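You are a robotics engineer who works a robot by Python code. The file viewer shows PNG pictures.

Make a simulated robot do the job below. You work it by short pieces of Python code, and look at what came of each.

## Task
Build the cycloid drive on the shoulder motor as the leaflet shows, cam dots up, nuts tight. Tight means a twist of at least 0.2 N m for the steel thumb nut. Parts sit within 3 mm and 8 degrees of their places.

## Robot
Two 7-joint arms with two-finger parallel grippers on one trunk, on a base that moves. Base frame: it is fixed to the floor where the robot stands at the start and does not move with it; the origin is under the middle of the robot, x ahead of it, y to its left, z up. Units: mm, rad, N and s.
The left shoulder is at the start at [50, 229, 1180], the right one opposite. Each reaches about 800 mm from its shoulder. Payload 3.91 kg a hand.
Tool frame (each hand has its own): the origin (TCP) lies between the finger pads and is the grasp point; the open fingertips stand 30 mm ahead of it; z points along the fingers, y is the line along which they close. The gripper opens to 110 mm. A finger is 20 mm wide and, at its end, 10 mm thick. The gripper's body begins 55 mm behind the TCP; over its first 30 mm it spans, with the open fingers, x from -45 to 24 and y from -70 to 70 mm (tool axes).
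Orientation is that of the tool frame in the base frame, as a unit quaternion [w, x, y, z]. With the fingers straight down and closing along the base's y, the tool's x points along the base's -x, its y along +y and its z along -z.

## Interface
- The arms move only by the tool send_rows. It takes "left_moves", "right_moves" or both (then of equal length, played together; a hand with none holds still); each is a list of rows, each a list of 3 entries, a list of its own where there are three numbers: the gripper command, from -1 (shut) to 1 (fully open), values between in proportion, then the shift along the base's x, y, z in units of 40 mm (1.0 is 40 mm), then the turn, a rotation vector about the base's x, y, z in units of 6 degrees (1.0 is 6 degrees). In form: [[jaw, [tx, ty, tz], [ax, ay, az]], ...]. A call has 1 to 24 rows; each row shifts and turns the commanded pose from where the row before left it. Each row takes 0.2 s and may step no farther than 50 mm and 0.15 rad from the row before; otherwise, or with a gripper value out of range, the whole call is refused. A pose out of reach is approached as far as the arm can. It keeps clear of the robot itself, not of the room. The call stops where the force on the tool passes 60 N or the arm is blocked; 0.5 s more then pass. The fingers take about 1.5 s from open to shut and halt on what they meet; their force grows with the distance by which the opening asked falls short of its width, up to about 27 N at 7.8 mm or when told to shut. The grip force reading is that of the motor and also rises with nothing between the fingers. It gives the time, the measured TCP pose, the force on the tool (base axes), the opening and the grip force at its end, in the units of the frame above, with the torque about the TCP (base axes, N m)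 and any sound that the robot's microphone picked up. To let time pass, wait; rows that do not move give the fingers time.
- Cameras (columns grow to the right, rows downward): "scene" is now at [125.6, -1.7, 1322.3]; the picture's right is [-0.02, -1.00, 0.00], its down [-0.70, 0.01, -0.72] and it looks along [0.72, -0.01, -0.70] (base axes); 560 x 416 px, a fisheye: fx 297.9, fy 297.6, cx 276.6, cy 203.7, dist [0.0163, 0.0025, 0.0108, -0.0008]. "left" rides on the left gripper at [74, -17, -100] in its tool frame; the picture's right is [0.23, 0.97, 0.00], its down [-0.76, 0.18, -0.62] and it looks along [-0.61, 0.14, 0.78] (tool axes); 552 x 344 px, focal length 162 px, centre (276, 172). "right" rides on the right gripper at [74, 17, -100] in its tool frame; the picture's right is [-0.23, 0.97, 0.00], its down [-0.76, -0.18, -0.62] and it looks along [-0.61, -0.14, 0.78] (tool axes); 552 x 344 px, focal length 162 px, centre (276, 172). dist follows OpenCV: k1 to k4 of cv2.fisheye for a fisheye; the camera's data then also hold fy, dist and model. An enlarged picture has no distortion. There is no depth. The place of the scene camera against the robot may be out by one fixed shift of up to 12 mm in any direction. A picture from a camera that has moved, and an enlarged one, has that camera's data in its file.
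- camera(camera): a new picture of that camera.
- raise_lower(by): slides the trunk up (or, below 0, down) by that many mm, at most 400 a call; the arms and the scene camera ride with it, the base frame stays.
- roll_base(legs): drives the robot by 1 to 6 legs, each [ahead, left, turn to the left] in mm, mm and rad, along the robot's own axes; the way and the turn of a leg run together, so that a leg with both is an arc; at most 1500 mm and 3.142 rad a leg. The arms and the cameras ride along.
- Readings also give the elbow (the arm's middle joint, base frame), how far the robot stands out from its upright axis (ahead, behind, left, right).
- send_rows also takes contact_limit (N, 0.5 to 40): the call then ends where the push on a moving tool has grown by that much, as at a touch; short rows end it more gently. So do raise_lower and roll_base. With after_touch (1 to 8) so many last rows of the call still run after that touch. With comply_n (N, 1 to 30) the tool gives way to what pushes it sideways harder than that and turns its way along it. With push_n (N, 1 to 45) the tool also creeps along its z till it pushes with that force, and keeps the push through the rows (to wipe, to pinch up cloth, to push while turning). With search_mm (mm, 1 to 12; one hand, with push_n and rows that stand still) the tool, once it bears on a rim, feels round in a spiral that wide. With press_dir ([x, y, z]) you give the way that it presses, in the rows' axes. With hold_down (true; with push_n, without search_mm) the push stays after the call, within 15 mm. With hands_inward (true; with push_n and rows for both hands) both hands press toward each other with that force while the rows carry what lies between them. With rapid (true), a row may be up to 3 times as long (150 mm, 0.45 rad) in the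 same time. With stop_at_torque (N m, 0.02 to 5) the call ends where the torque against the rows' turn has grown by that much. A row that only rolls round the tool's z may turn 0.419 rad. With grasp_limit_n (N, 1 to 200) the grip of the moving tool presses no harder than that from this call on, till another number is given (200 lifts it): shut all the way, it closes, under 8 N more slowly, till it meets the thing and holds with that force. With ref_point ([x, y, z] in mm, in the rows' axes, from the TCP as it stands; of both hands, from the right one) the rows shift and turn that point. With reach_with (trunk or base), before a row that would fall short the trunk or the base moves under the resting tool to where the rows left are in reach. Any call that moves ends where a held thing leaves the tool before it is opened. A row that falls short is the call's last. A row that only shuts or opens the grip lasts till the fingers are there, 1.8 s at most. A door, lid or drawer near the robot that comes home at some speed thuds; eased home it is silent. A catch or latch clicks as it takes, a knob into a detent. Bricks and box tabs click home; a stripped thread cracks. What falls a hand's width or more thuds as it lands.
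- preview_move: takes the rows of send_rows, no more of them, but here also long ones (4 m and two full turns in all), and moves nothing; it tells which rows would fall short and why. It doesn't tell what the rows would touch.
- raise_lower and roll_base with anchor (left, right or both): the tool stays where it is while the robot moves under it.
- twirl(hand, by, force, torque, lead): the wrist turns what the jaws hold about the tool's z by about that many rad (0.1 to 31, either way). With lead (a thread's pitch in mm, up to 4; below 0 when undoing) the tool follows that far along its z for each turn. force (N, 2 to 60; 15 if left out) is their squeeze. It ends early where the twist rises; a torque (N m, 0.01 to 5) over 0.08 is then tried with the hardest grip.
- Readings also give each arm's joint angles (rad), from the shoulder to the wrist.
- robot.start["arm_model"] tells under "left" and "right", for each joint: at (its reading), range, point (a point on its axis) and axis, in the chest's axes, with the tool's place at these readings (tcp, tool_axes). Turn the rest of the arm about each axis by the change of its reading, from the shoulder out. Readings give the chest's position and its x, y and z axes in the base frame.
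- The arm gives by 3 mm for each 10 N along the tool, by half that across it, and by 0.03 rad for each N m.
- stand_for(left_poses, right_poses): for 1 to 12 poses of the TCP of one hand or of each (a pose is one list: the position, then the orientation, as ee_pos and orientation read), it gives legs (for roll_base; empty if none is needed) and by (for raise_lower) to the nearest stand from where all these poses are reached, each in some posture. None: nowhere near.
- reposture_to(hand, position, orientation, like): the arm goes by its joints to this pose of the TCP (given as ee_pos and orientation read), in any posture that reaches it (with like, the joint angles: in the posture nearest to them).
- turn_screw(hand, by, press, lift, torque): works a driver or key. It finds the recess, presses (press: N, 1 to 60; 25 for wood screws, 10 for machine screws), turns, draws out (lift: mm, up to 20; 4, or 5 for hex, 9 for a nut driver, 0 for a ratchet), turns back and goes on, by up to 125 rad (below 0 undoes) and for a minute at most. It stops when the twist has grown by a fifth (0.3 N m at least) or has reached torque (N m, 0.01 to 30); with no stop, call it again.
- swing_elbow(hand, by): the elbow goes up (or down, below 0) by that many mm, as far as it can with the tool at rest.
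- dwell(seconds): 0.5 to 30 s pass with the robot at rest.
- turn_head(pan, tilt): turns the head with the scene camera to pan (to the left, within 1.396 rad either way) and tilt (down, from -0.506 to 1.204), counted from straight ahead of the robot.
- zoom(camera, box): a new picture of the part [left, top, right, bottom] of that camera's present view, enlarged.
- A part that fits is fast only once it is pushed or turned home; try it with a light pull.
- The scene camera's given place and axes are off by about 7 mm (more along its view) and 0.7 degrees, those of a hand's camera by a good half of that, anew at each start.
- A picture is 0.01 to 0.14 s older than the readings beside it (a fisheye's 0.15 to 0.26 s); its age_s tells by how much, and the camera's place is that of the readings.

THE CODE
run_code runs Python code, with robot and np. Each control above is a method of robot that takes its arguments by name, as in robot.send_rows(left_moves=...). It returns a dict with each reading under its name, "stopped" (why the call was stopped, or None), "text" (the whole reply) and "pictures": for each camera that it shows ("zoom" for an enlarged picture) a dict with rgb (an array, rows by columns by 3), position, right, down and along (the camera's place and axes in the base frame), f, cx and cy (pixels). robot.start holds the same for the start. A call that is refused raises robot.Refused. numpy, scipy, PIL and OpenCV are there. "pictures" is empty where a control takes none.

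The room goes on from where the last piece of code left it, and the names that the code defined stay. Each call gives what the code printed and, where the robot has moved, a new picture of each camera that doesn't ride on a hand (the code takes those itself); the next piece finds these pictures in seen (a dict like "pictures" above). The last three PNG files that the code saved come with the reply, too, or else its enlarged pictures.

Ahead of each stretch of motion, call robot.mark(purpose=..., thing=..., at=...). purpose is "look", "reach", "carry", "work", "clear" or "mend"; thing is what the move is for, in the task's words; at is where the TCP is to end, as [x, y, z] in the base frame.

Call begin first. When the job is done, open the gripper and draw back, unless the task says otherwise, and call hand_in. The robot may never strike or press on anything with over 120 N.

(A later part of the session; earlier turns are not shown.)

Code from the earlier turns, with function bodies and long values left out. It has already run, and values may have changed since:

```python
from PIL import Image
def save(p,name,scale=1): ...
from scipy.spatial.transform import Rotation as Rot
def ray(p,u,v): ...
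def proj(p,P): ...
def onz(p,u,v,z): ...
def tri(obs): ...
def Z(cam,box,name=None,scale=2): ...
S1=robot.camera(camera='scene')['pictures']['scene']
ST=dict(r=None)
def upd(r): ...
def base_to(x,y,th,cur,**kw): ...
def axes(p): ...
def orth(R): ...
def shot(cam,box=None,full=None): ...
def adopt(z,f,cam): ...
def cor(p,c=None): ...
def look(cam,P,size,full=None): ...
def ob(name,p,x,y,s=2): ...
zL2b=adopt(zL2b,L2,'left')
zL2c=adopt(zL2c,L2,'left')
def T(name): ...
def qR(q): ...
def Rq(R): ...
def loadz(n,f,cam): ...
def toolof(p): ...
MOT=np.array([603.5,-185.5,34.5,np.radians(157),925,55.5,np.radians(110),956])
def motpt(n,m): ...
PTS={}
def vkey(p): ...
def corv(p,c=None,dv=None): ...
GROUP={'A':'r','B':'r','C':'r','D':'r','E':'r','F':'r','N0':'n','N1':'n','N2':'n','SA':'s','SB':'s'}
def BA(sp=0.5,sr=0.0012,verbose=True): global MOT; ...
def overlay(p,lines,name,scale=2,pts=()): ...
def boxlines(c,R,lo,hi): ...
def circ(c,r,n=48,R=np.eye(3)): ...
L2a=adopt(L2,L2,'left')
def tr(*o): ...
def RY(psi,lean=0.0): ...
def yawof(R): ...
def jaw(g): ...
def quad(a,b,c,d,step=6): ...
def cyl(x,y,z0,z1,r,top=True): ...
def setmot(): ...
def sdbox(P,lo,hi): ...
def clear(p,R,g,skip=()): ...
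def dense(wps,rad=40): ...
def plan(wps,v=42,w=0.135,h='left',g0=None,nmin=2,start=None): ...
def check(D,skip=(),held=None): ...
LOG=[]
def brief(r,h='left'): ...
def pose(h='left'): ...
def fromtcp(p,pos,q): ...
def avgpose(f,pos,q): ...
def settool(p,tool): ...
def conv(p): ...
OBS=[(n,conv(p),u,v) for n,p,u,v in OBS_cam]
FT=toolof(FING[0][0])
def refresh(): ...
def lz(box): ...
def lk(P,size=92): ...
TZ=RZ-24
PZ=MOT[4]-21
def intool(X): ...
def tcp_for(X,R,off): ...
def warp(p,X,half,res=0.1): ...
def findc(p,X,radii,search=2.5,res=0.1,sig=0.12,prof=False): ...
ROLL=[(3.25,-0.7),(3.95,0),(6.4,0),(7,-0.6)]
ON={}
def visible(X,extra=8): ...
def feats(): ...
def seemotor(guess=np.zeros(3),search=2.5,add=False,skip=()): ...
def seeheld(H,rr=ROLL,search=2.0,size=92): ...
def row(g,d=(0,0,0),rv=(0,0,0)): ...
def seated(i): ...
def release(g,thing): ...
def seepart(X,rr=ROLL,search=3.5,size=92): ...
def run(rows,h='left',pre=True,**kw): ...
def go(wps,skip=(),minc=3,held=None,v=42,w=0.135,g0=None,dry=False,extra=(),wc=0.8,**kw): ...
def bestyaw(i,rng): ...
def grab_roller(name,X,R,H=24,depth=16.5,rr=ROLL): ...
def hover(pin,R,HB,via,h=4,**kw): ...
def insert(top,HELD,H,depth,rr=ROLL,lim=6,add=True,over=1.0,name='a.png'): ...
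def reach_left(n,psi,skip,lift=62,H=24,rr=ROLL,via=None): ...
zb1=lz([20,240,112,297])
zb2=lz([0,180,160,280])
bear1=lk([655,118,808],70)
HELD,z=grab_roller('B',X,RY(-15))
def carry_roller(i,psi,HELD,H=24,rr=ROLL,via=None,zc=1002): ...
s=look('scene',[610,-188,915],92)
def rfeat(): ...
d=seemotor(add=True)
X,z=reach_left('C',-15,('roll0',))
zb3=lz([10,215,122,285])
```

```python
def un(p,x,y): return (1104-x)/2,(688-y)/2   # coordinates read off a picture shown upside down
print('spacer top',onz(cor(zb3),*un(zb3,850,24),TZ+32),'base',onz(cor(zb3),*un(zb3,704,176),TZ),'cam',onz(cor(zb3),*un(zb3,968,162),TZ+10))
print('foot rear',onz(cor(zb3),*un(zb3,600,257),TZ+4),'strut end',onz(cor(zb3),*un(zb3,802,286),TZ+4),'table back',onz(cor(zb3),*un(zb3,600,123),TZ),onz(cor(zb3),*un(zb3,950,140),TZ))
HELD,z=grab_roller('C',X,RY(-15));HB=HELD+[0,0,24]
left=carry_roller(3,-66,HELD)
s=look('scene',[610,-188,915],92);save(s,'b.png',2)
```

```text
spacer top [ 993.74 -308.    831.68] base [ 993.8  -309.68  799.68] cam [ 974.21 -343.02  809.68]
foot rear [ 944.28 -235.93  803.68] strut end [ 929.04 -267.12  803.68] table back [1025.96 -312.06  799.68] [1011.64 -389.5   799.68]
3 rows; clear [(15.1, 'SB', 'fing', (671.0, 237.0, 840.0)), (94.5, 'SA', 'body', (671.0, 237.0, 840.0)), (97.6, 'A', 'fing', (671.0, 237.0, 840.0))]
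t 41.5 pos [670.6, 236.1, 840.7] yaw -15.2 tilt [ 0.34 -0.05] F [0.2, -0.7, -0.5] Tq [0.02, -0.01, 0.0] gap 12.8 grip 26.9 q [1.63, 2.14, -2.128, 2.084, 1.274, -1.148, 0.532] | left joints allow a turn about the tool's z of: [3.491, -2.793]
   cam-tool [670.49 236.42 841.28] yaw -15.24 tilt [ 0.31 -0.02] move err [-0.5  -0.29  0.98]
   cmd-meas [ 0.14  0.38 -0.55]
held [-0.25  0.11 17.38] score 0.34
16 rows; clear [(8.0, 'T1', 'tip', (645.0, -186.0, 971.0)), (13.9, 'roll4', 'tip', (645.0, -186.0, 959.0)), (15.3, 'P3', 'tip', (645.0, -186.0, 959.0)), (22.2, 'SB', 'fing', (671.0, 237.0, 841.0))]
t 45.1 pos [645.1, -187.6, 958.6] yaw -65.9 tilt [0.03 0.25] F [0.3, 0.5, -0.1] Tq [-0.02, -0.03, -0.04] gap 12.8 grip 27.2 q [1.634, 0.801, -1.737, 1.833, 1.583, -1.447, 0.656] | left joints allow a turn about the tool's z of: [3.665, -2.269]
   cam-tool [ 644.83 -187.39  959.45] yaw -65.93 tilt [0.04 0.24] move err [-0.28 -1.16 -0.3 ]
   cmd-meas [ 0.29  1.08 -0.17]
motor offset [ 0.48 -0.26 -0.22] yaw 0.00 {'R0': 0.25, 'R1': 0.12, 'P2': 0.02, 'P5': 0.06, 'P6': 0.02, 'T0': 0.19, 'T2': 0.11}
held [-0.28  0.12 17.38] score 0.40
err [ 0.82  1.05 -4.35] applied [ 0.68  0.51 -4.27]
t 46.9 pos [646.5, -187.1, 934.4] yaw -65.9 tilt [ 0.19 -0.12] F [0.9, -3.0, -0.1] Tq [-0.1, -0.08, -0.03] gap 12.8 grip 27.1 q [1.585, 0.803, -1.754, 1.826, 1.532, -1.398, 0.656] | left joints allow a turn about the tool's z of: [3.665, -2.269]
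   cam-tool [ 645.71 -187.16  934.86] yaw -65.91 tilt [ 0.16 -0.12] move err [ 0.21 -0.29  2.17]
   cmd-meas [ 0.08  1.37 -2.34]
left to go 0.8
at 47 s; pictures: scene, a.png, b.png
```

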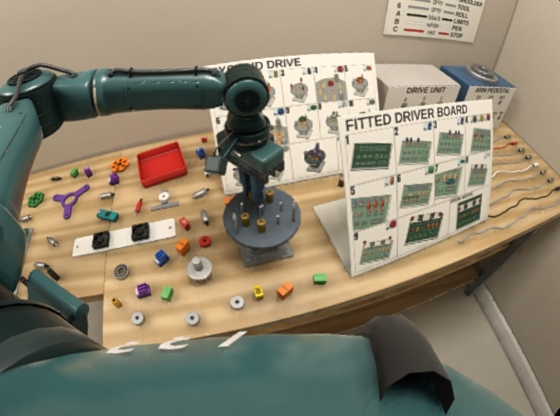

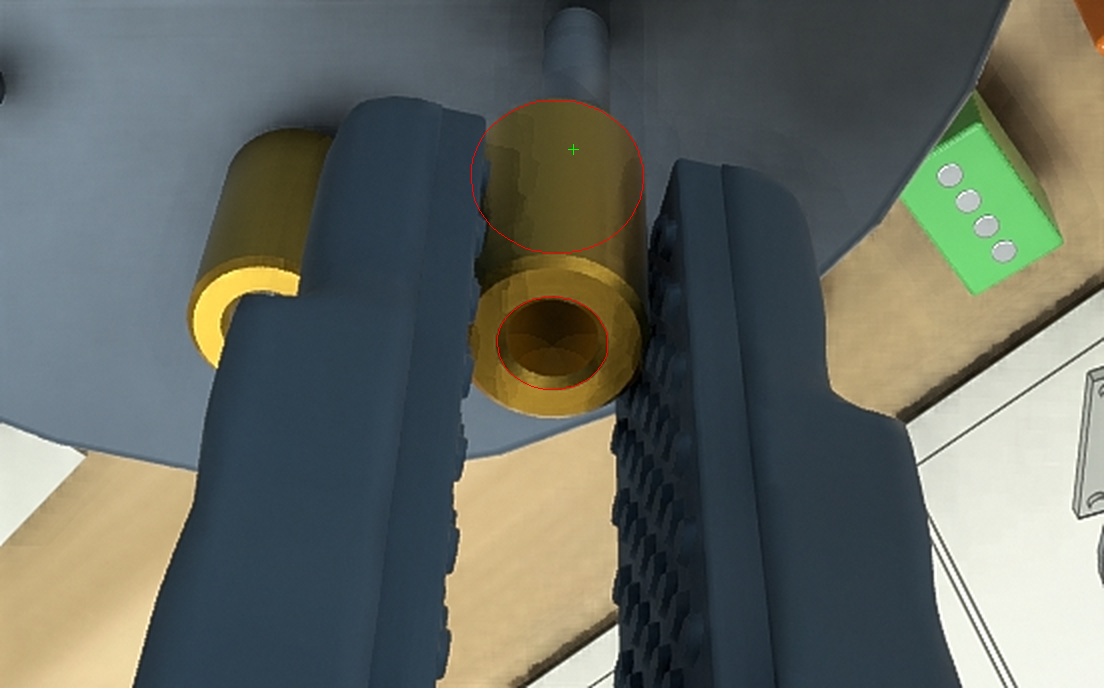

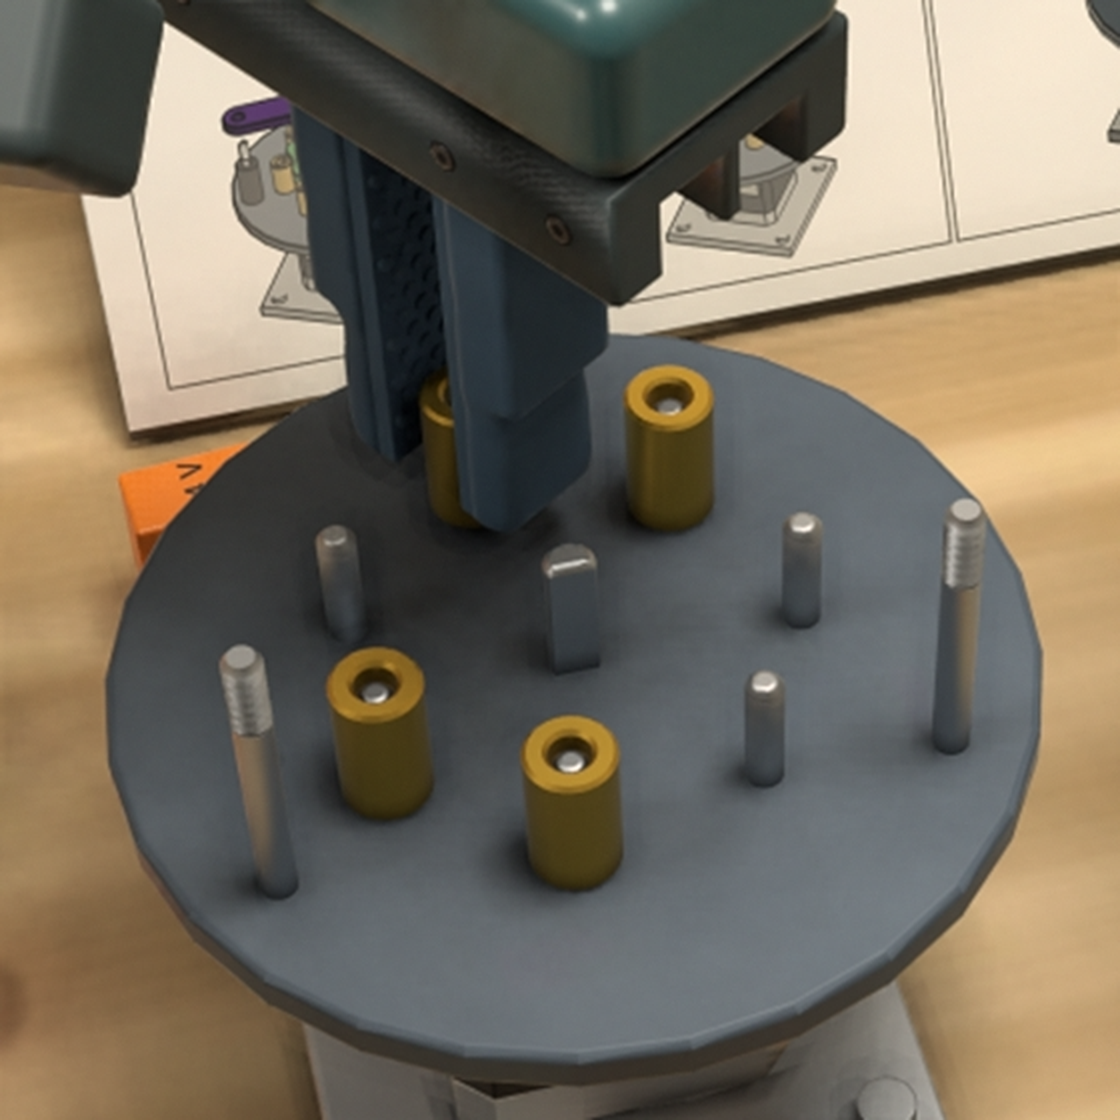

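```python
release(21,'brass roller');seated(3)
d=seemotor(add=True);rfeat();print('pin in tool',intool(motpt('P3',MOT)+d),HELD)
BA(sp=0.7,sr=0.0015)
p0,R0_=pose();X=PTS['A']
for psi in[-30,0]:
    R=RY(psi)
    go([(p0+[0,0,62],R0_,21,20),([670,-20,975],R,28,70),([X[0]+45,X[1]-10,885],R,28,40),([X[0],X[1],X[2]+45],R,28,5),([X[0],X[1],X[2]+17],R,28)],skip=('A','roll3'),dry=True)
```

```text
t 47.5 pos [645.3, -185.8, 932.0] yaw -65.9 tilt [-0.25  0.03] F [-0.6, 0.3, -0.6] Tq [-0.03, 0.02, 0.02] gap 20.8 grip 0.1 q [1.581, 0.805, -1.754, 1.824, 1.539, -1.398, 0.651] | left_mean force: [0.2, -1.04, 0.32] | left joints allow a turn about the tool's z of: [3.665, -2.269]
   cam-tool [ 645.93 -185.55  932.94] yaw -65.91 tilt [-0.28  0.05] move err [ 0.22  1.61 -1.92]
   cmd-meas [-0.1  -0.17 -0.3 ]
motor offset [ 0.42 -0.53 -0.23] yaw 0.08 {'R0': 0.25, 'R1': 0.1, 'P2': 0.22, 'R3': 0.14, 'P5': 0.13, 'P6': 0.07, 'T0': 0.29, 'T2': 0.05}
pin in tool [-1.   -0.44 19.24] [-0.25  0.11 17.38]
rms px 0.45468940699859367 worst [('P0', 'left', array([ 2.18, -0.71])), ('T1', 'left', array([0.02, 1.96])), ('T2', 'left', array([0.22, 1.65]))]
left [ 2.55 -1.53 -1.27 -0.81  3.5   0.28] sd [0.2  0.33 1.05 1.02 1.04 1.02]
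scene [ 3.73  2.11 -4.61 -1.02 -0.35  1.12]
mot [ 609.64 -188.13   35.9   157.47  913.99   58.88  110.33  944.39] sd [0.52 0.41 0.06 0.08 1.03 0.1  0.07 1.01]
fg [ 9.66 55.81 29.99]
{'A': [np.float64(584.1), np.float64(132.9), np.float64(824.1)], 'B': [np.float64(674.7), np.float64(188.9), np.float64(824.1)], 'C': [np.float64(670.8), np.float64(237.3), np.float64(824.1)], 'D': [np.float64(673.8), np.float64(-303.8), np.float64(824.0)], 'E': [np.float64(715.8), np.float64(-285.6), np.float64(824.1)], 'N0': [np.float64(538.8), np.float64(95.9), np.float64(813.8)], 'N1': [np.float64(503.1), np.float64(-4.6), np.float64(813.8)], 'N2': [np.float64(502.1), np.float64(-90.7), np.float64(813.8)], 'R0': [np.float64(576.2), np.float64(-174.3), np.float64(916.7)], 'R1': [np.float64(599.5), np.float64(-153.8), np.float64(916.7)], 'R3': [np.float64(645.4), np.float64(-186.1), np.float64(916.7)], 'SA': [np.float64(706.2), np.float64(365.0), np.float64(831.6)], 'SB': [np.float64(699.0), np.float64(281.7), np.float64(831.6)]}
left [ 512.37 -133.8  1031.92] [ 0.41 -0.41 -0.18  0.19 -0.12 -0.27]
left [ 513.38 -134.49 1057.99] [-0.69  0.39 -0.48 -0.23  0.57  0.83]
left [ 538.96 -107.28 1057.26] [ 0.27 -0.06 -0.11  0.98 -0.04 -0.07]
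left [ 568.09 -174.84 1055.47] [ 0.31  0.16 -0.07  0.24  0.44  0.23]
left [596.59 239.41 964.49] [ 0.22  0.4  -0.21  0.04  0.11  1.14]
left [598.88 190.72 963.96] [ 0.62 -0.76  0.11 -0.46 -0.45 -0.27]
left [ 599.18 -127.55 1058.27] [-0.61  0.21  0.36  0.32 -1.04  0.35]
left [ 599.75 -212.43 1117.89] [ 0.59 -0.9   0.02  0.31  0.41 -0.2 ]
left [ 600.82 -125.41 1031.82] [-0.52  0.64  0.26 -0.68 -0.92  0.16]
left [ 610.8  -265.81  967.65] [-0.11  0.3   0.52  0.29 -0.13 -1.1 ]
scene [ 125.6   -1.7 1323.9] [-0.77 -0.08 -0.67 -0.6   0.93  0.5 ]
scene [ 291.4  -67.9 1316.5] [ 0.5  -0.22  0.26  0.22 -0.5  -0.58]
14 rows; clear [(4.9, 'roll4', 'tip', (646.0, -186.0, 933.0)), (6.9, 'T1', 'fing', (646.0, -186.0, 933.0)), (8.7, 'shaft', 'fing', (646.0, -186.0, 933.0)), (18.2, 'N0', 'tip', (584.0, 133.0, 844.0))]
every row is in reach
18 rows; clear [(4.9, 'roll4', 'tip', (646.0, -186.0, 933.0)), (6.9, 'T1', 'fing', (646.0, -186.0, 933.0)), (8.7, 'shaft', 'fing', (646.0, -186.0, 933.0)), (23.1, 'N0', 'tip', (584.0, 133.0, 844.0))]
every row is in reach
at 48 s; pictures: scene, 249_zoom.png, 250_zoom.png, 251_zoom.png
```

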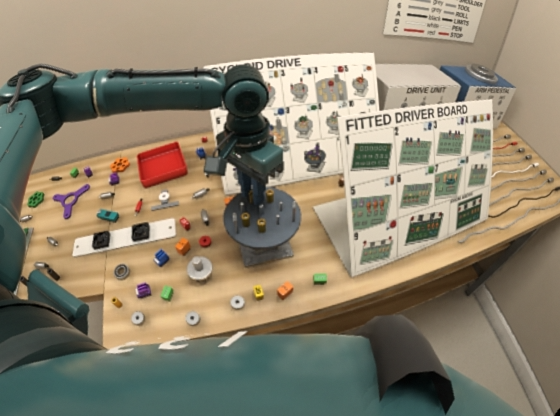

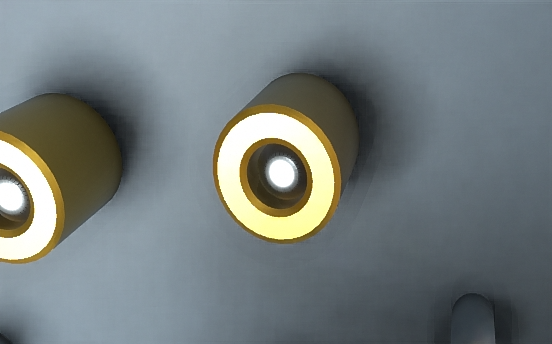

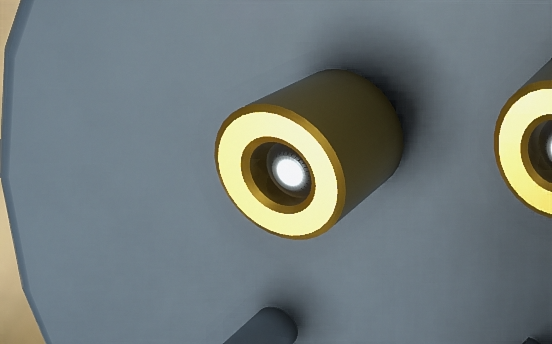

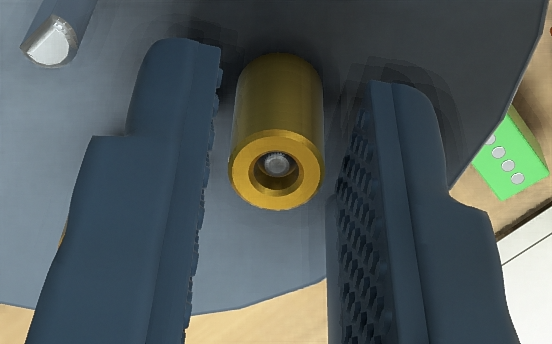

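```python
R=RY(-25);RZ=PTS['A'][2]
robot.mark(purpose='reach',thing='brass roller',at=[float(X[0]),float(X[1]),float(X[2]+17)])
go([(p0+[0,0,62],R0_,21,20),([670,-20,975],R,28,70),([X[0]+45,X[1]-10,890],R,28,40),([X[0],X[1],X[2]+45],R,28)],skip=('A','roll3'))
X,z=seepart(X);overlay(cor(z),[circ(X,3.95),circ(X-[0,0,.6],7)],'a.png');save(ST['f'],'b.png',2)
bestyaw(5,range(-60,30,15));bestyaw(2,range(-75,0,15));bestyaw(6,range(-90,-15,15))
```

```text
14 rows; clear [(4.9, 'roll4', 'tip', (646.0, -186.0, 933.0)), (6.9, 'T1', 'fing', (646.0, -186.0, 933.0)), (8.7, 'shaft', 'fing', (646.0, -186.0, 933.0)), (30.6, 'N0', 'tip', (584.0, 133.0, 869.0))]
t 50.8 pos [584.6, 132.2, 870.4] yaw -25.0 tilt [0.1  0.45] F [0.1, -0.3, -0.3] Tq [0.01, 0.0, -0.02] gap 27.9 grip 0.2 q [1.431, 1.957, -2.032, 2.494, 1.108, -1.19, 0.963] | left joints allow a turn about the tool's z of: [4.014, -2.094]
   cam-tool [584.01 132.58 870.68] yaw -24.94 tilt [0.08 0.43] move err [-0.21 -0.5   1.38]
   cmd-meas [ 0.08  0.23 -1.18]
part [583.42 133.1  824.06] off [-0.72  0.16  0.  ] score 0.49
 P5 -60 [(2.9, 'roll4', 'tip'), (3.8, 'T2', 'fing'), (9.2, 'plate', 'tip')]
 P5 -45 [(1.6, 'roll4', 'tip'), (2.5, 'T2', 'fing'), (9.2, 'plate', 'tip')]
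 P5 -30 [(5.1, 'roll4', 'tip'), (8.1, 'T2', 'fing'), (8.4, 'shaft', 'fing')]
 P5 -15 [(9.2, 'plate', 'tip'), (9.4, 'shaft', 'fing'), (9.8, 'roll4', 'tip')]
 P5 0 [(9.2, 'plate', 'tip'), (9.3, 'shaft', 'fing'), (12.1, 'P6', 'tip')]
 P5 15 [(7.1, 'P6', 'tip'), (8.3, 'shaft', 'fing'), (9.2, 'plate', 'tip')]
 P2 -75 [(1.6, 'roll1', 'tip'), (9.2, 'plate', 'tip'), (11.0, 'shaft', 'tip')]
 P2 -60 [(3.5, 'roll1', 'tip'), (8.5, 'shaft', 'fing'), (9.2, 'plate', 'tip')]
 P2 -45 [(8.4, 'roll1', 'tip'), (9.2, 'plate', 'tip'), (9.3, 'shaft', 'fing')]
 P2 -30 [(9.2, 'plate', 'tip'), (9.6, 'roll3', 'tip'), (9.7, 'shaft', 'fing')]
 P2 -15 [(4.8, 'roll3', 'tip'), (8.5, 'shaft', 'fing'), (9.2, 'plate', 'tip')]
 P6 -90 [(7.0, 'P5', 'tip'), (8.7, 'shaft', 'fing'), (9.2, 'plate', 'tip')]
 P6 -75 [(9.2, 'plate', 'tip'), (9.3, 'shaft', 'fing'), (11.5, 'P5', 'tip')]
 P6 -60 [(7.6, 'T2', 'fing'), (9.2, 'plate', 'tip'), (9.8, 'shaft', 'fing')]
 P6 -45 [(1.8, 'T2', 'fing'), (6.3, 'roll0', 'tip'), (8.8, 'shaft', 'fing')]
 P6 -30 [(-1.0, 'T2', 'fing'), (2.2, 'roll0', 'tip'), (9.1, 'shaft', 'fing')]
at 51 s; pictures: scene, a.png, b.png
```

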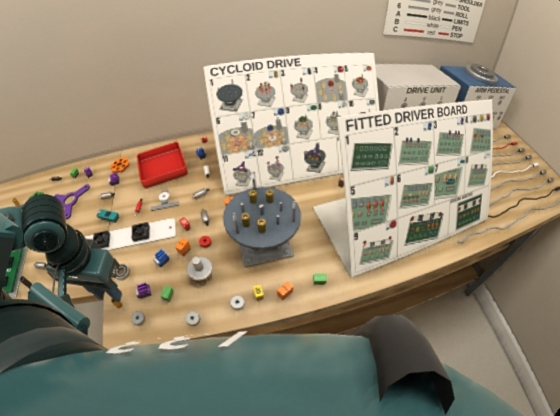

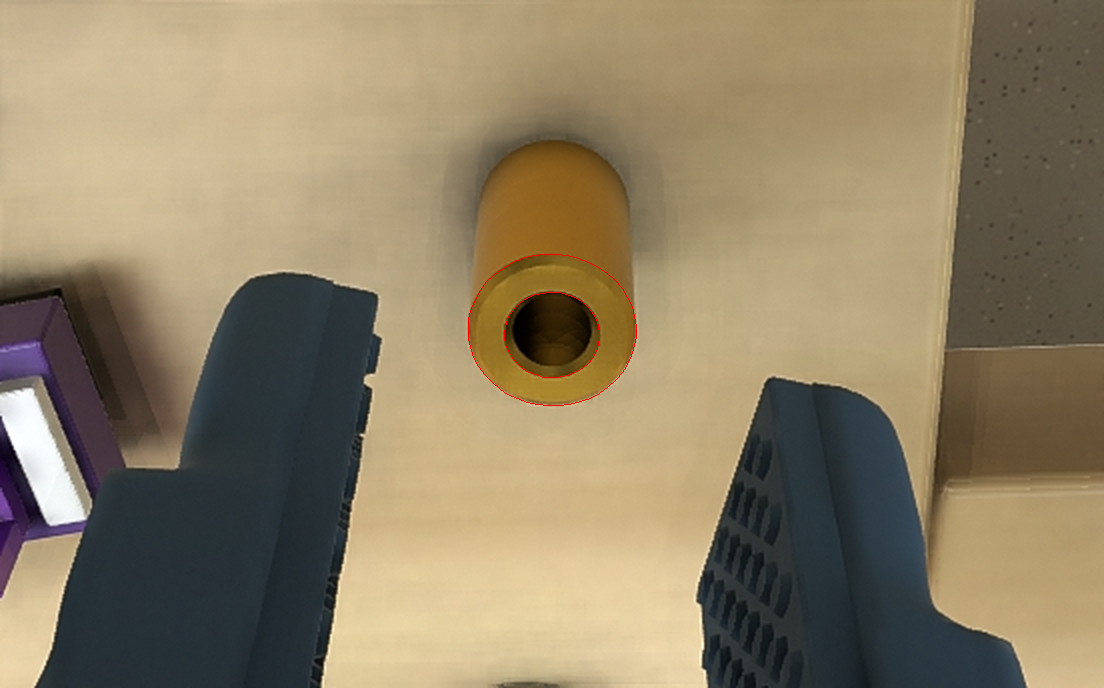

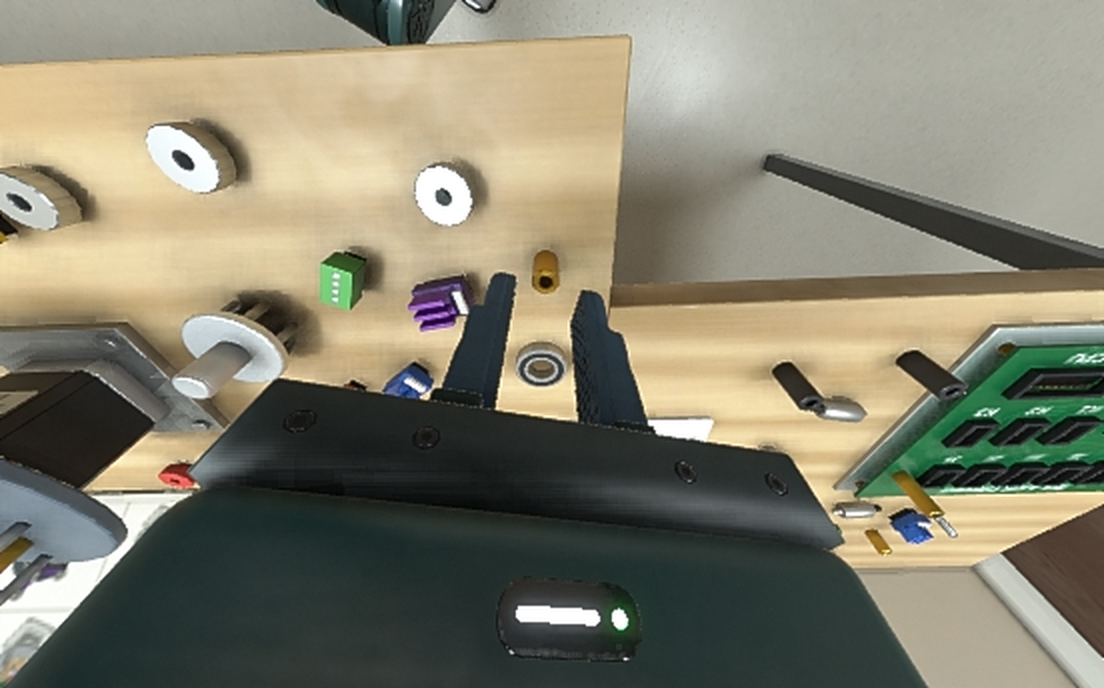

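```python
fl1=lz([70,140,166,205]);nut1=lz([60,50,152,107]);nut0=lz([180,70,272,127]);save(fl1,'c.png',2)
HELD,z=grab_roller('A',X,RY(-25));HB=HELD+[0,0,24];p0,R0_=pose()
left=carry_roller(5,-15,HELD,via=[(p0+[0,0,48],R0_,0,20),([650,110,905],R0_,0,50),([660,-40,1000],RY(-20),0,70)])
s=look('scene',[610,-188,915],92);save(s,'b.png',2)
```

```text
4 rows; clear [(17.7, 'N0', 'tip', (583.0, 133.0, 841.0)), (117.1, 'N1', 'fing', (583.0, 133.0, 841.0)), (136.2, 'SB', 'wrist', (584.0, 133.0, 861.0))]
t 52.6 pos [583.3, 133.6, 839.7] yaw -24.7 tilt [-0.27 -0.17] F [-0.6, 0.0, -1.3] Tq [0.01, 0.01, 0.03] gap 13.0 grip 27.3 q [1.393, 1.892, -2.122, 2.433, 1.019, -1.079, 1.012] | left joints allow a turn about the tool's z of: [4.014, -2.269]
   cam-tool [583.91 133.68 840.44] yaw -24.79 tilt [-0.23 -0.13] move err [ 0.52  0.69 -0.71]
   cmd-meas [-0.31 -0.32 -0.33]
held [-0.57 -0.   16.38] score 0.46
15 rows; clear [(14.1, 'T2', 'tip', (603.0, -223.0, 973.0)), (14.4, 'P5', 'tip', (603.0, -223.0, 958.0)), (15.6, 'roll4', 'tip', (603.0, -223.0, 958.0)), (24.4, 'N0', 'tip', (584.0, 133.0, 840.0))]
t 56.0 pos [602.4, -222.6, 955.3] yaw -15.1 tilt [ 0.34 -0.05] F [0.3, 0.0, -0.4] Tq [-0.02, -0.03, 0.01] gap 13.0 grip 27.1 q [1.621, 0.661, -1.728, 1.822, 1.574, -1.44, 1.676] | left joints allow a turn about the tool's z of: [4.538, -1.222]
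   cam-tool [ 602.85 -222.44  956.31] yaw -15.07 tilt [ 0.29 -0.03] move err [-0.45  0.66 -2.32]
   cmd-meas [ 0.1  -0.69  1.4 ]
motor offset [ 0.42 -0.1  -0.34] yaw 0.14 {'R0': 0.1, 'R1': 0.24, 'P2': 0.87, 'R3': 0.05, 'P6': 0.1, 'T0': 0.32, 'T2': 0.08}
held [-0.64 -0.   16.38] score 0.40
err [ 0.36 -0.98 -2.28] applied [ 0.31 -0.64 -2.98]
t 57.8 pos [603.1, -223.7, 931.6] yaw -15.1 tilt [ 0.34 -0.05] F [0.2, 1.1, 0.6] Tq [0.0, 0.0, 0.01] gap 13.0 grip 26.4 q [1.574, 0.651, -1.747, 1.803, 1.531, -1.401, 1.67] | left joints allow a turn about the tool's z of: [4.538, -1.222]
   cam-tool [ 603.1  -224.45  932.36] yaw -15.09 tilt [ 0.26 -0.04] move err [-0.07 -1.37  1.54]
   cmd-meas [ 0.11  0.48 -0.1 ]
left to go -0.7
at 58 s; pictures: scene, c.png, a.png, b.png
```

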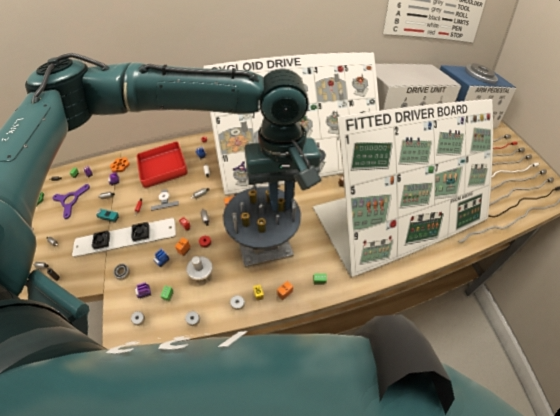

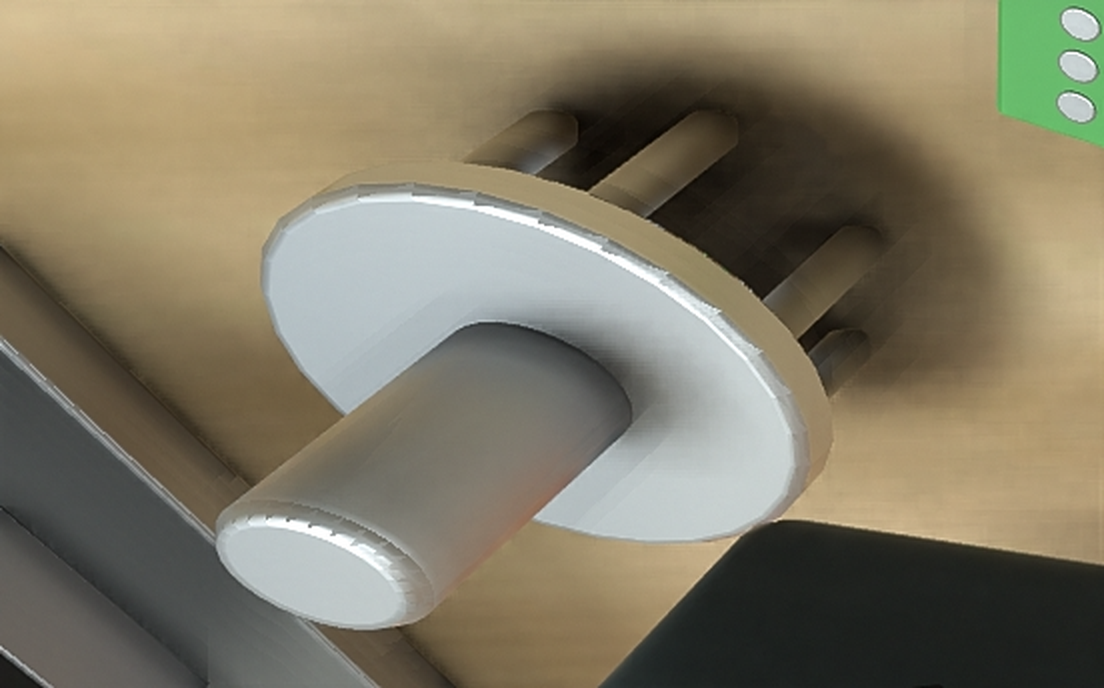

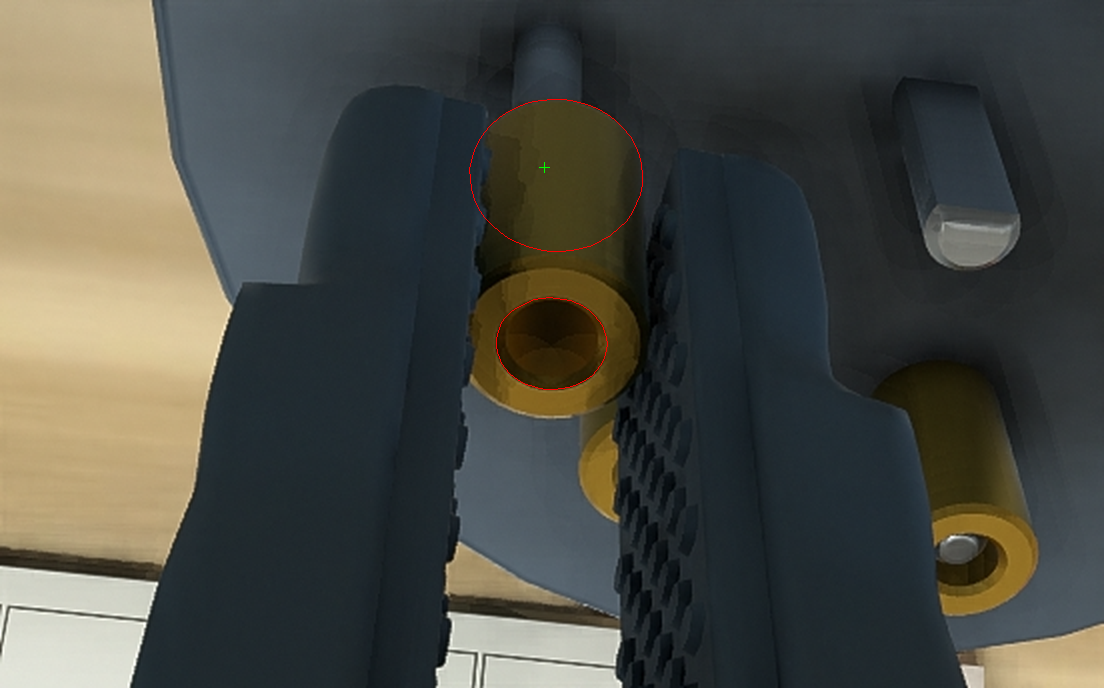

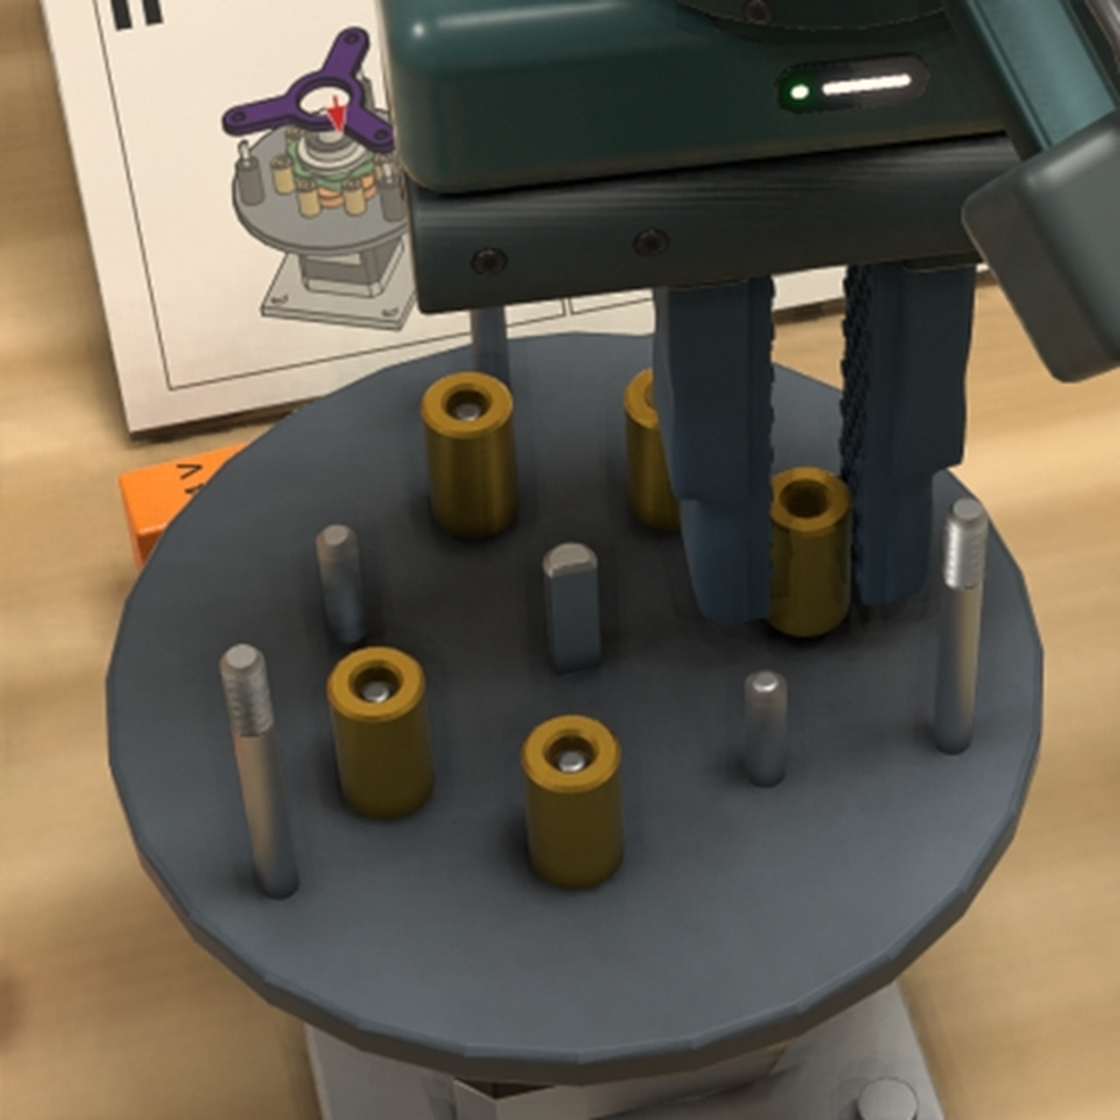

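```python
release(21,'brass roller');seated(5)
AM=robot.start['arm_model']
def fk(q,h='left'):
    m=AM[h];P=np.array(m['point'],float);A=np.array(m['axis'],float);A/=np.linalg.norm(A,axis=1)[:,None]
    R=np.eye(3);t=np.zeros(3);pts=[];axs=[]
    for i in range(7):
        p=R@P[i]+t;a=R@A[i];pts.append(p);axs.append(a)
        Q=Rot.from_rotvec(a*(q[i]-m['at'][i])).as_matrix();R=Q@R;t=Q@(t-p)+p
    return R@np.array(m['tcp'])+t,R@orth(np.array(m['tool_axes'],float).T),np.array(pts),np.array(axs)
def chest(r=None):
    r=r or ST['r'];return np.array(r['chest position'],float),orth(np.array(r['chest axes'],float))
for r in LOG[::6]:
    c,C=chest(r);p,R,pts,_=fk(r['left_joint angles']);print(c+C@p-r['left_ee_pos'],c+C@pts[3]-r['left_elbow'],c)
q=np.array(ST['r']['left_joint angles'])
for e in [0.035,0.15,0.3,0.5,0.8,1.1,2.5]:
    q[3]=e;p,R,pts,_=fk(q);print(e,np.linalg.norm(pts[5]-pts[1]))
print(np.linalg.norm(pts[3]-pts[1]),np.linalg.norm(pts[5]-pts[3]))
N=np.array([np.cos(np.radians(-9.8)),np.sin(np.radians(-9.8)),0]);Sv=np.array([-N[1],N[0],0])
def ns(X): X=np.array(X,float);return np.array([X[:2]@N[:2],X[:2]@Sv[:2]]+([X[2]] if len(X)>2 else []))
def xy(n,s,z=None): v=n*N+s*Sv;return v[:2] if z is None else v+[0,0,z]
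L2c=corv(conv(L2a) if False else settool(L2a,FT))
cz=lambda p:corv(settool(p,FT))
for nm,X in [('table corner',onz(corv(adopt(S1,S1,'scene')),190,255.5,TZ)),('edge',onz(L2c,16/2,360/2,TZ)),('edge2',onz(L2c,720/2,0,TZ)),('notch',onz(cz(zL2b),510/2,190/2,TZ)),('back',[1026,-312,0]),('spacer',[993.8,-308.5,0]),('blue',[974,-350,0]),('cycBL',[772,-157.8,0]),('cycTR',[835.5,-589.4,1068]),('footrear',[944.3,-236,0]),('strut',[929,-267,0]),
  ('F',onz(cz(zL2b),1003/2,500/2,RZ)),('green',onz(cz(zL2b),859/2,520/2,TZ+8)),('spider',onz(cz(zL2b),675/2,541/2,TZ+6)),('orange',onz(cz(zL2c),699/2,473/2,TZ+8)),('red',onz(cz(zL2c),265/2,629/2,TZ+10)),('washer',onz(cz(zL2c),421/2,315/2,TZ+12)),('motor',MOT[:2]),('boardTL',[614,-327,1063]),('shelf',[565.5,117,0])]:
    print(nm,np.round(X),'ns',np.round(ns(X)))
save(shot('scene',[380,80,530,190]),'a.png',2)
```

```text
t 58.3 pos [603.1, -223.7, 931.5] yaw -15.1 tilt [ 0.34 -0.05] F [-0.3, 0.1, 0.5] Tq [0.02, 0.0, -0.05] gap 21.0 grip 0.0 q [1.574, 0.651, -1.747, 1.803, 1.531, -1.401, 1.67] | left_mean force: [0.01, -0.02, 0.05] | left joints allow a turn about the tool's z of: [4.538, -1.222]
   cam-tool [ 603.04 -224.46  932.26] yaw -15.09 tilt [ 0.25 -0.04] move err [-0.06 -0.01 -0.1 ]
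   cmd-meas [0.12 0.34 0.  ]
[-225.9   716.08    0.87] [-545.62  438.9     2.45] [ 187.8   -9.9 1180.7]
[-243.62  800.62    0.23] [-477.45  469.65   -1.84] [ 188.2  -10.  1179.2]
[-679.79  290.25   -0.4 ] [-733.9   -77.66   -2.49] [ 187.9   -8.9 1180.7]
[-274.67  633.07    0.85] [-619.84  392.42    0.36] [ 186.8   -8.9 1176.3]
[-195.53  627.73   -1.67] [-566.33  434.23   -2.28] [ 187.9   -8.7 1174.2]
0.035 610.5718365800685
0.15 611.2430095107129
0.3 609.0834948125548
0.5 600.8834901174213
0.8 577.3716246557026
1.1 540.8976489254375
2.5 230.40732270180325
310.64416523628665 300.62727398183364
table corner [496. 180. 800.] ns [458. 261. 800.]
edge [  264. -1217.   800.] ns [  468. -1155.   800.]
edge2 [488. 102. 800.] ns [463. 184. 800.]
notch [621. 166. 800.] ns [584. 269. 800.]
back [1026 -312    0] ns [1064. -133.    0.]
spacer [ 994. -308.    0.] ns [1032. -135.    0.]
blue [ 974 -350    0] ns [1019. -179.    0.]
cycBL [ 772. -158.    0.] ns [788. -24.   0.]
cycTR [ 836. -589. 1068.] ns [ 924. -439. 1068.]
footrear [ 944. -236.    0.] ns [971. -72.   0.]
strut [ 929 -267    0] ns [ 961. -105.    0.]
F [1018.  455.  824.] ns [926. 622. 824.]
green [1000.  380.  808.] ns [921. 544. 808.]
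spider [946. 254. 806.] ns [889. 412. 806.]
orange [1015.   93.  808.] ns [984. 264. 808.]
red [1006. -168.  810.] ns [1020.    5.  810.]
washer [822. -16. 812.] ns [813. 124. 812.]
motor [ 610. -188.] ns [633. -82.]
boardTL [ 614 -327 1063] ns [ 661. -218. 1063.]
shelf [566. 117.   0.] ns [537. 212.   0.]
at 58 s; pictures: scene, a.png
```

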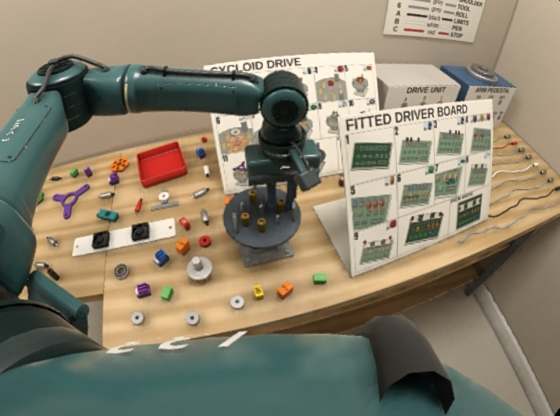

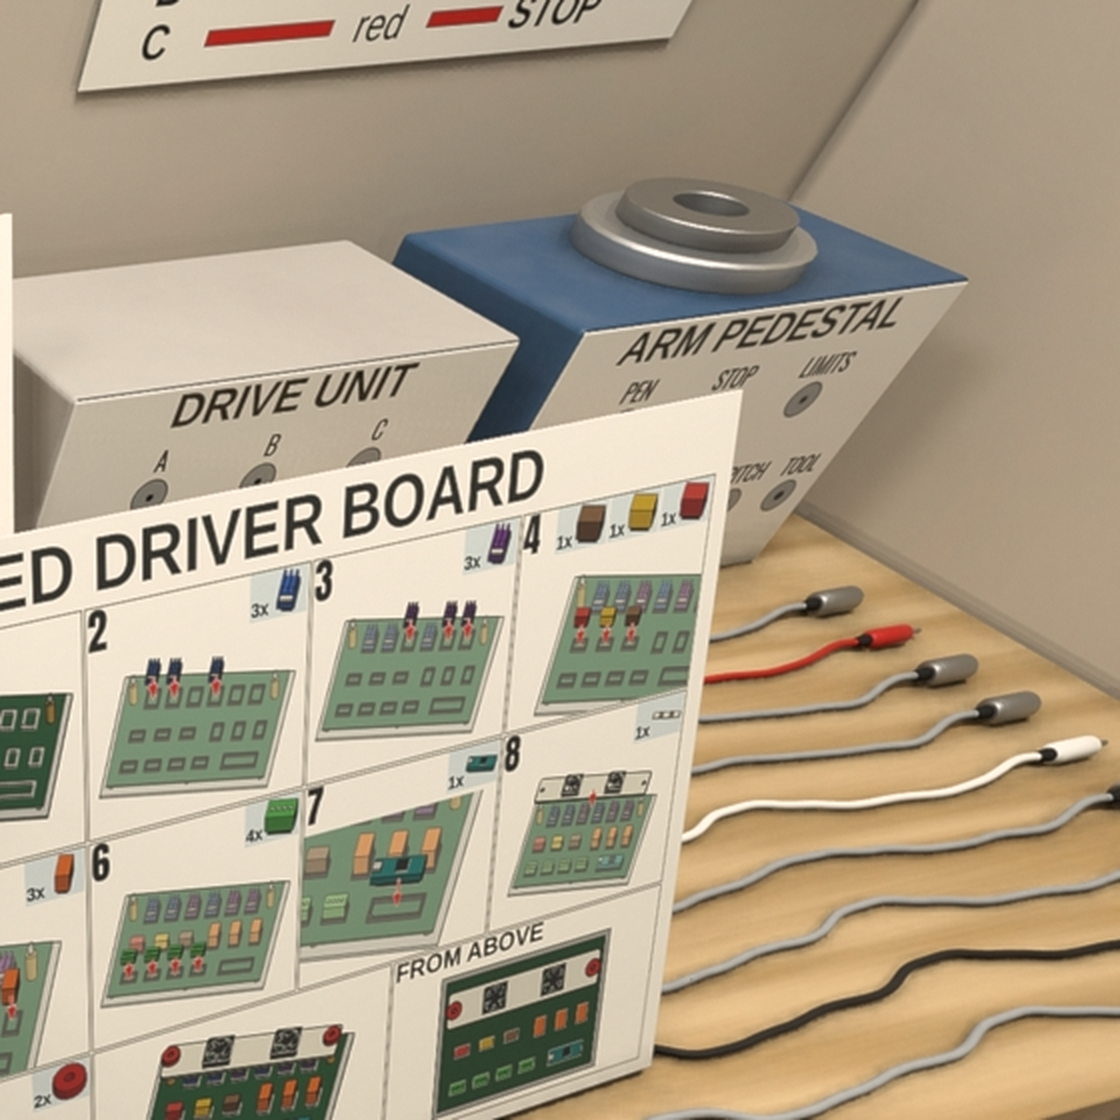

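```python
def chest(r=None):
    r=r or ST['r'];return np.array(r['chest position'],float),orth(np.array(r['chest axes'],float)).T
for r in LOG[::8]:
    c,C=chest(r);p,R,pts,_=fk(r['left_joint angles']);print(c+C@p-r['left_ee_pos'],c+C@pts[3]-r['left_elbow'])
c,C=chest();c0=np.array([c[0],c[1],0]);pr,Rr=pose('right')
def W(x,y,z): return c0+C@np.array([x,y,z],float)
def prev(h,pts,R=None):
    p,R0=pose(h);rows=[]
    for i,X in enumerate(pts):
        rv=np.zeros(3) if (R is None or i) else Rot.from_matrix(R@R0.T).as_rotvec()
        rows.append(row(-1,X-p,np.degrees(rv)));p=X
    return robot.preview_move(**{h+'_moves':rows})['text']
for x in [0,-100,100]:
  for z in [780,600]:
    print(x,z,prev('right',[W(250,-480,900),W(x,-480,z)]+[W(x,y,z) for y in range(-400,-150,20)])[:330])
```

```text
[ 0.44 -2.05  0.78] [-0.59 -3.92  2.42]
[1.23 0.57 0.41] [-0.04 -2.11  1.43]
[-1.38  0.4  -0.4 ] [ 1.13 -3.92 -2.73]
[ 0.05  0.13 -1.67] [-2.23  0.45 -2.28]
0 780 right hand would fall short: row 1, 4, 5, 6, 7, 8, 9, 10, 11, 12, 13, 14, 15 (row 1: joint 1, 6 at its end (1 is at the shoulder); short by 270.0 mm and 0.0 rad; no clear posture reaches the last pose from here; it does with the base 200.0 mm ahead and 0.0 to the left; with reach_with the robot looks for a place from which the r
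0 600 right hand would fall short: row 1, 2, 3, 4, 5, 6, 7, 8, 9, 10, 11, 12, 13, 14, 15 (row 1: joint 1, 6 at its end (1 is at the shoulder); short by 270.0 mm and 0.0 rad; no clear posture reaches the last pose from here; it does with the base 200.0 mm ahead and 0.0 to the left; with reach_with the robot looks for a place from which
-100 780 right hand would fall short: row 1, 2, 3, 4, 5, 6, 7, 8, 9, 10, 11, 12, 13, 14, 15 (row 1: joint 1, 6 at its end (1 is at the shoulder); short by 270.0 mm and 0.0 rad; no clear posture reaches the last pose from here; it does with the base 100.0 mm ahead and 0.0 to the left; with reach_with the robot looks for a place from which
-100 600 right hand would fall short: row 1, 2, 3, 4, 5, 6, 7, 8, 9, 10, 11, 12, 13, 14, 15 (row 1: joint 1, 6 at its end (1 is at the shoulder); short by 270.0 mm and 0.0 rad; no clear posture reaches the last pose from here; it does with the base 100.0 mm ahead and 0.0 to the left; with reach_with the robot looks for a place from which
100 780 right hand would fall short: row 1, 8, 9, 10, 11, 12, 13, 14, 15 (row 1: joint 1, 6 at its end (1 is at the shoulder); short by 270.0 mm and 0.0 rad; no clear posture reaches the last pose from here; it does with the base -71.0 mm ahead and 71.0 to the left; with reach_with the robot looks for a place from which the rows are in 
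100 600 right hand would fall short: row 1, 9, 10, 11, 12, 13, 14, 15 (row 1: joint 1, 6 at its end (1 is at the shoulder); short by 270.0 mm and 0.0 rad; no clear posture reaches the last pose from here; it does with the base 141.0 mm ahead and 141.0 to the left; with reach_with the robot looks for a place from which the rows are in re
at 58 s; pictures: scene
```

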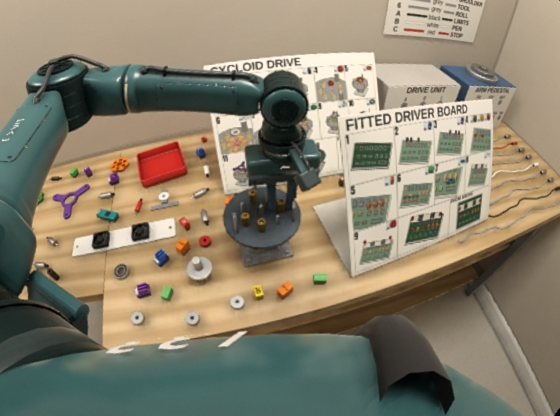

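```python
zk=shot('right',[270,0,400,60]);save(zk,'a.png',2)
c,C=chest();c0=np.array([c[0],c[1],0])
def RB(X): return C.T@(np.array(X)-c0)
for z in[0,50,100,490]: print(z,RB(onz(zk,100,10,z)))
```

```text
0 [  60.9  -210.22    0.  ]
50 [  66.69 -215.47   50.  ]
100 [  72.48 -220.72  100.  ]
490 [ 117.62 -261.69  490.  ]
at 58 s; pictures: a.png
```

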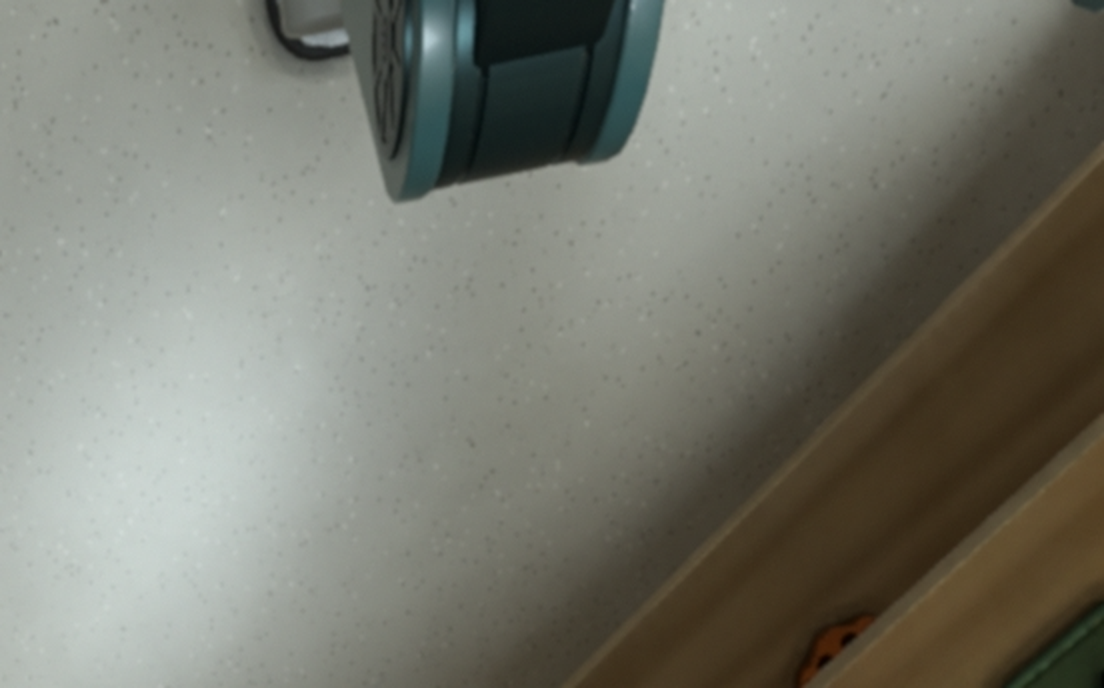

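```python
pr,Rr=pose('right');hd=np.degrees(np.arctan2(C[1,0],C[0,0]))
Rn=RY(hd,-38);tgt=W(270,-360,1040)
rows,_,_=plan([(tgt,Rn,110)],h='right')
print(len(rows),robot.preview_move(right_moves=rows)['text'])
robot.mark(purpose='look',thing='room between my hip and the bench',at=[float(x) for x in tgt])
r=run(rows,h='right')
RBP=shot('right');save(RBP,'a.png',2);zk=shot('right',[220,0,480,162]);save(zk,'b.png',2);print(RB(RBP['position']),r['stands out'])
```

```text
7 every row is in reach
t 60.1 pos [128.3, -455.1, 1039.7] yaw -44.7 tilt [-25.27  24.59] F [0.7, -0.2, 0.1] Tq [0.01, 0.0, -0.03] gap 109.9 grip 0.0 q [2.264, 1.274, -2.321, 2.007, -1.025, 1.948, -2.443]
[ 276.06 -342.15 1165.3 ] [495.0, 295.0, 465.0, 590.0]
at 60 s; pictures: scene, a.png, b.png
```

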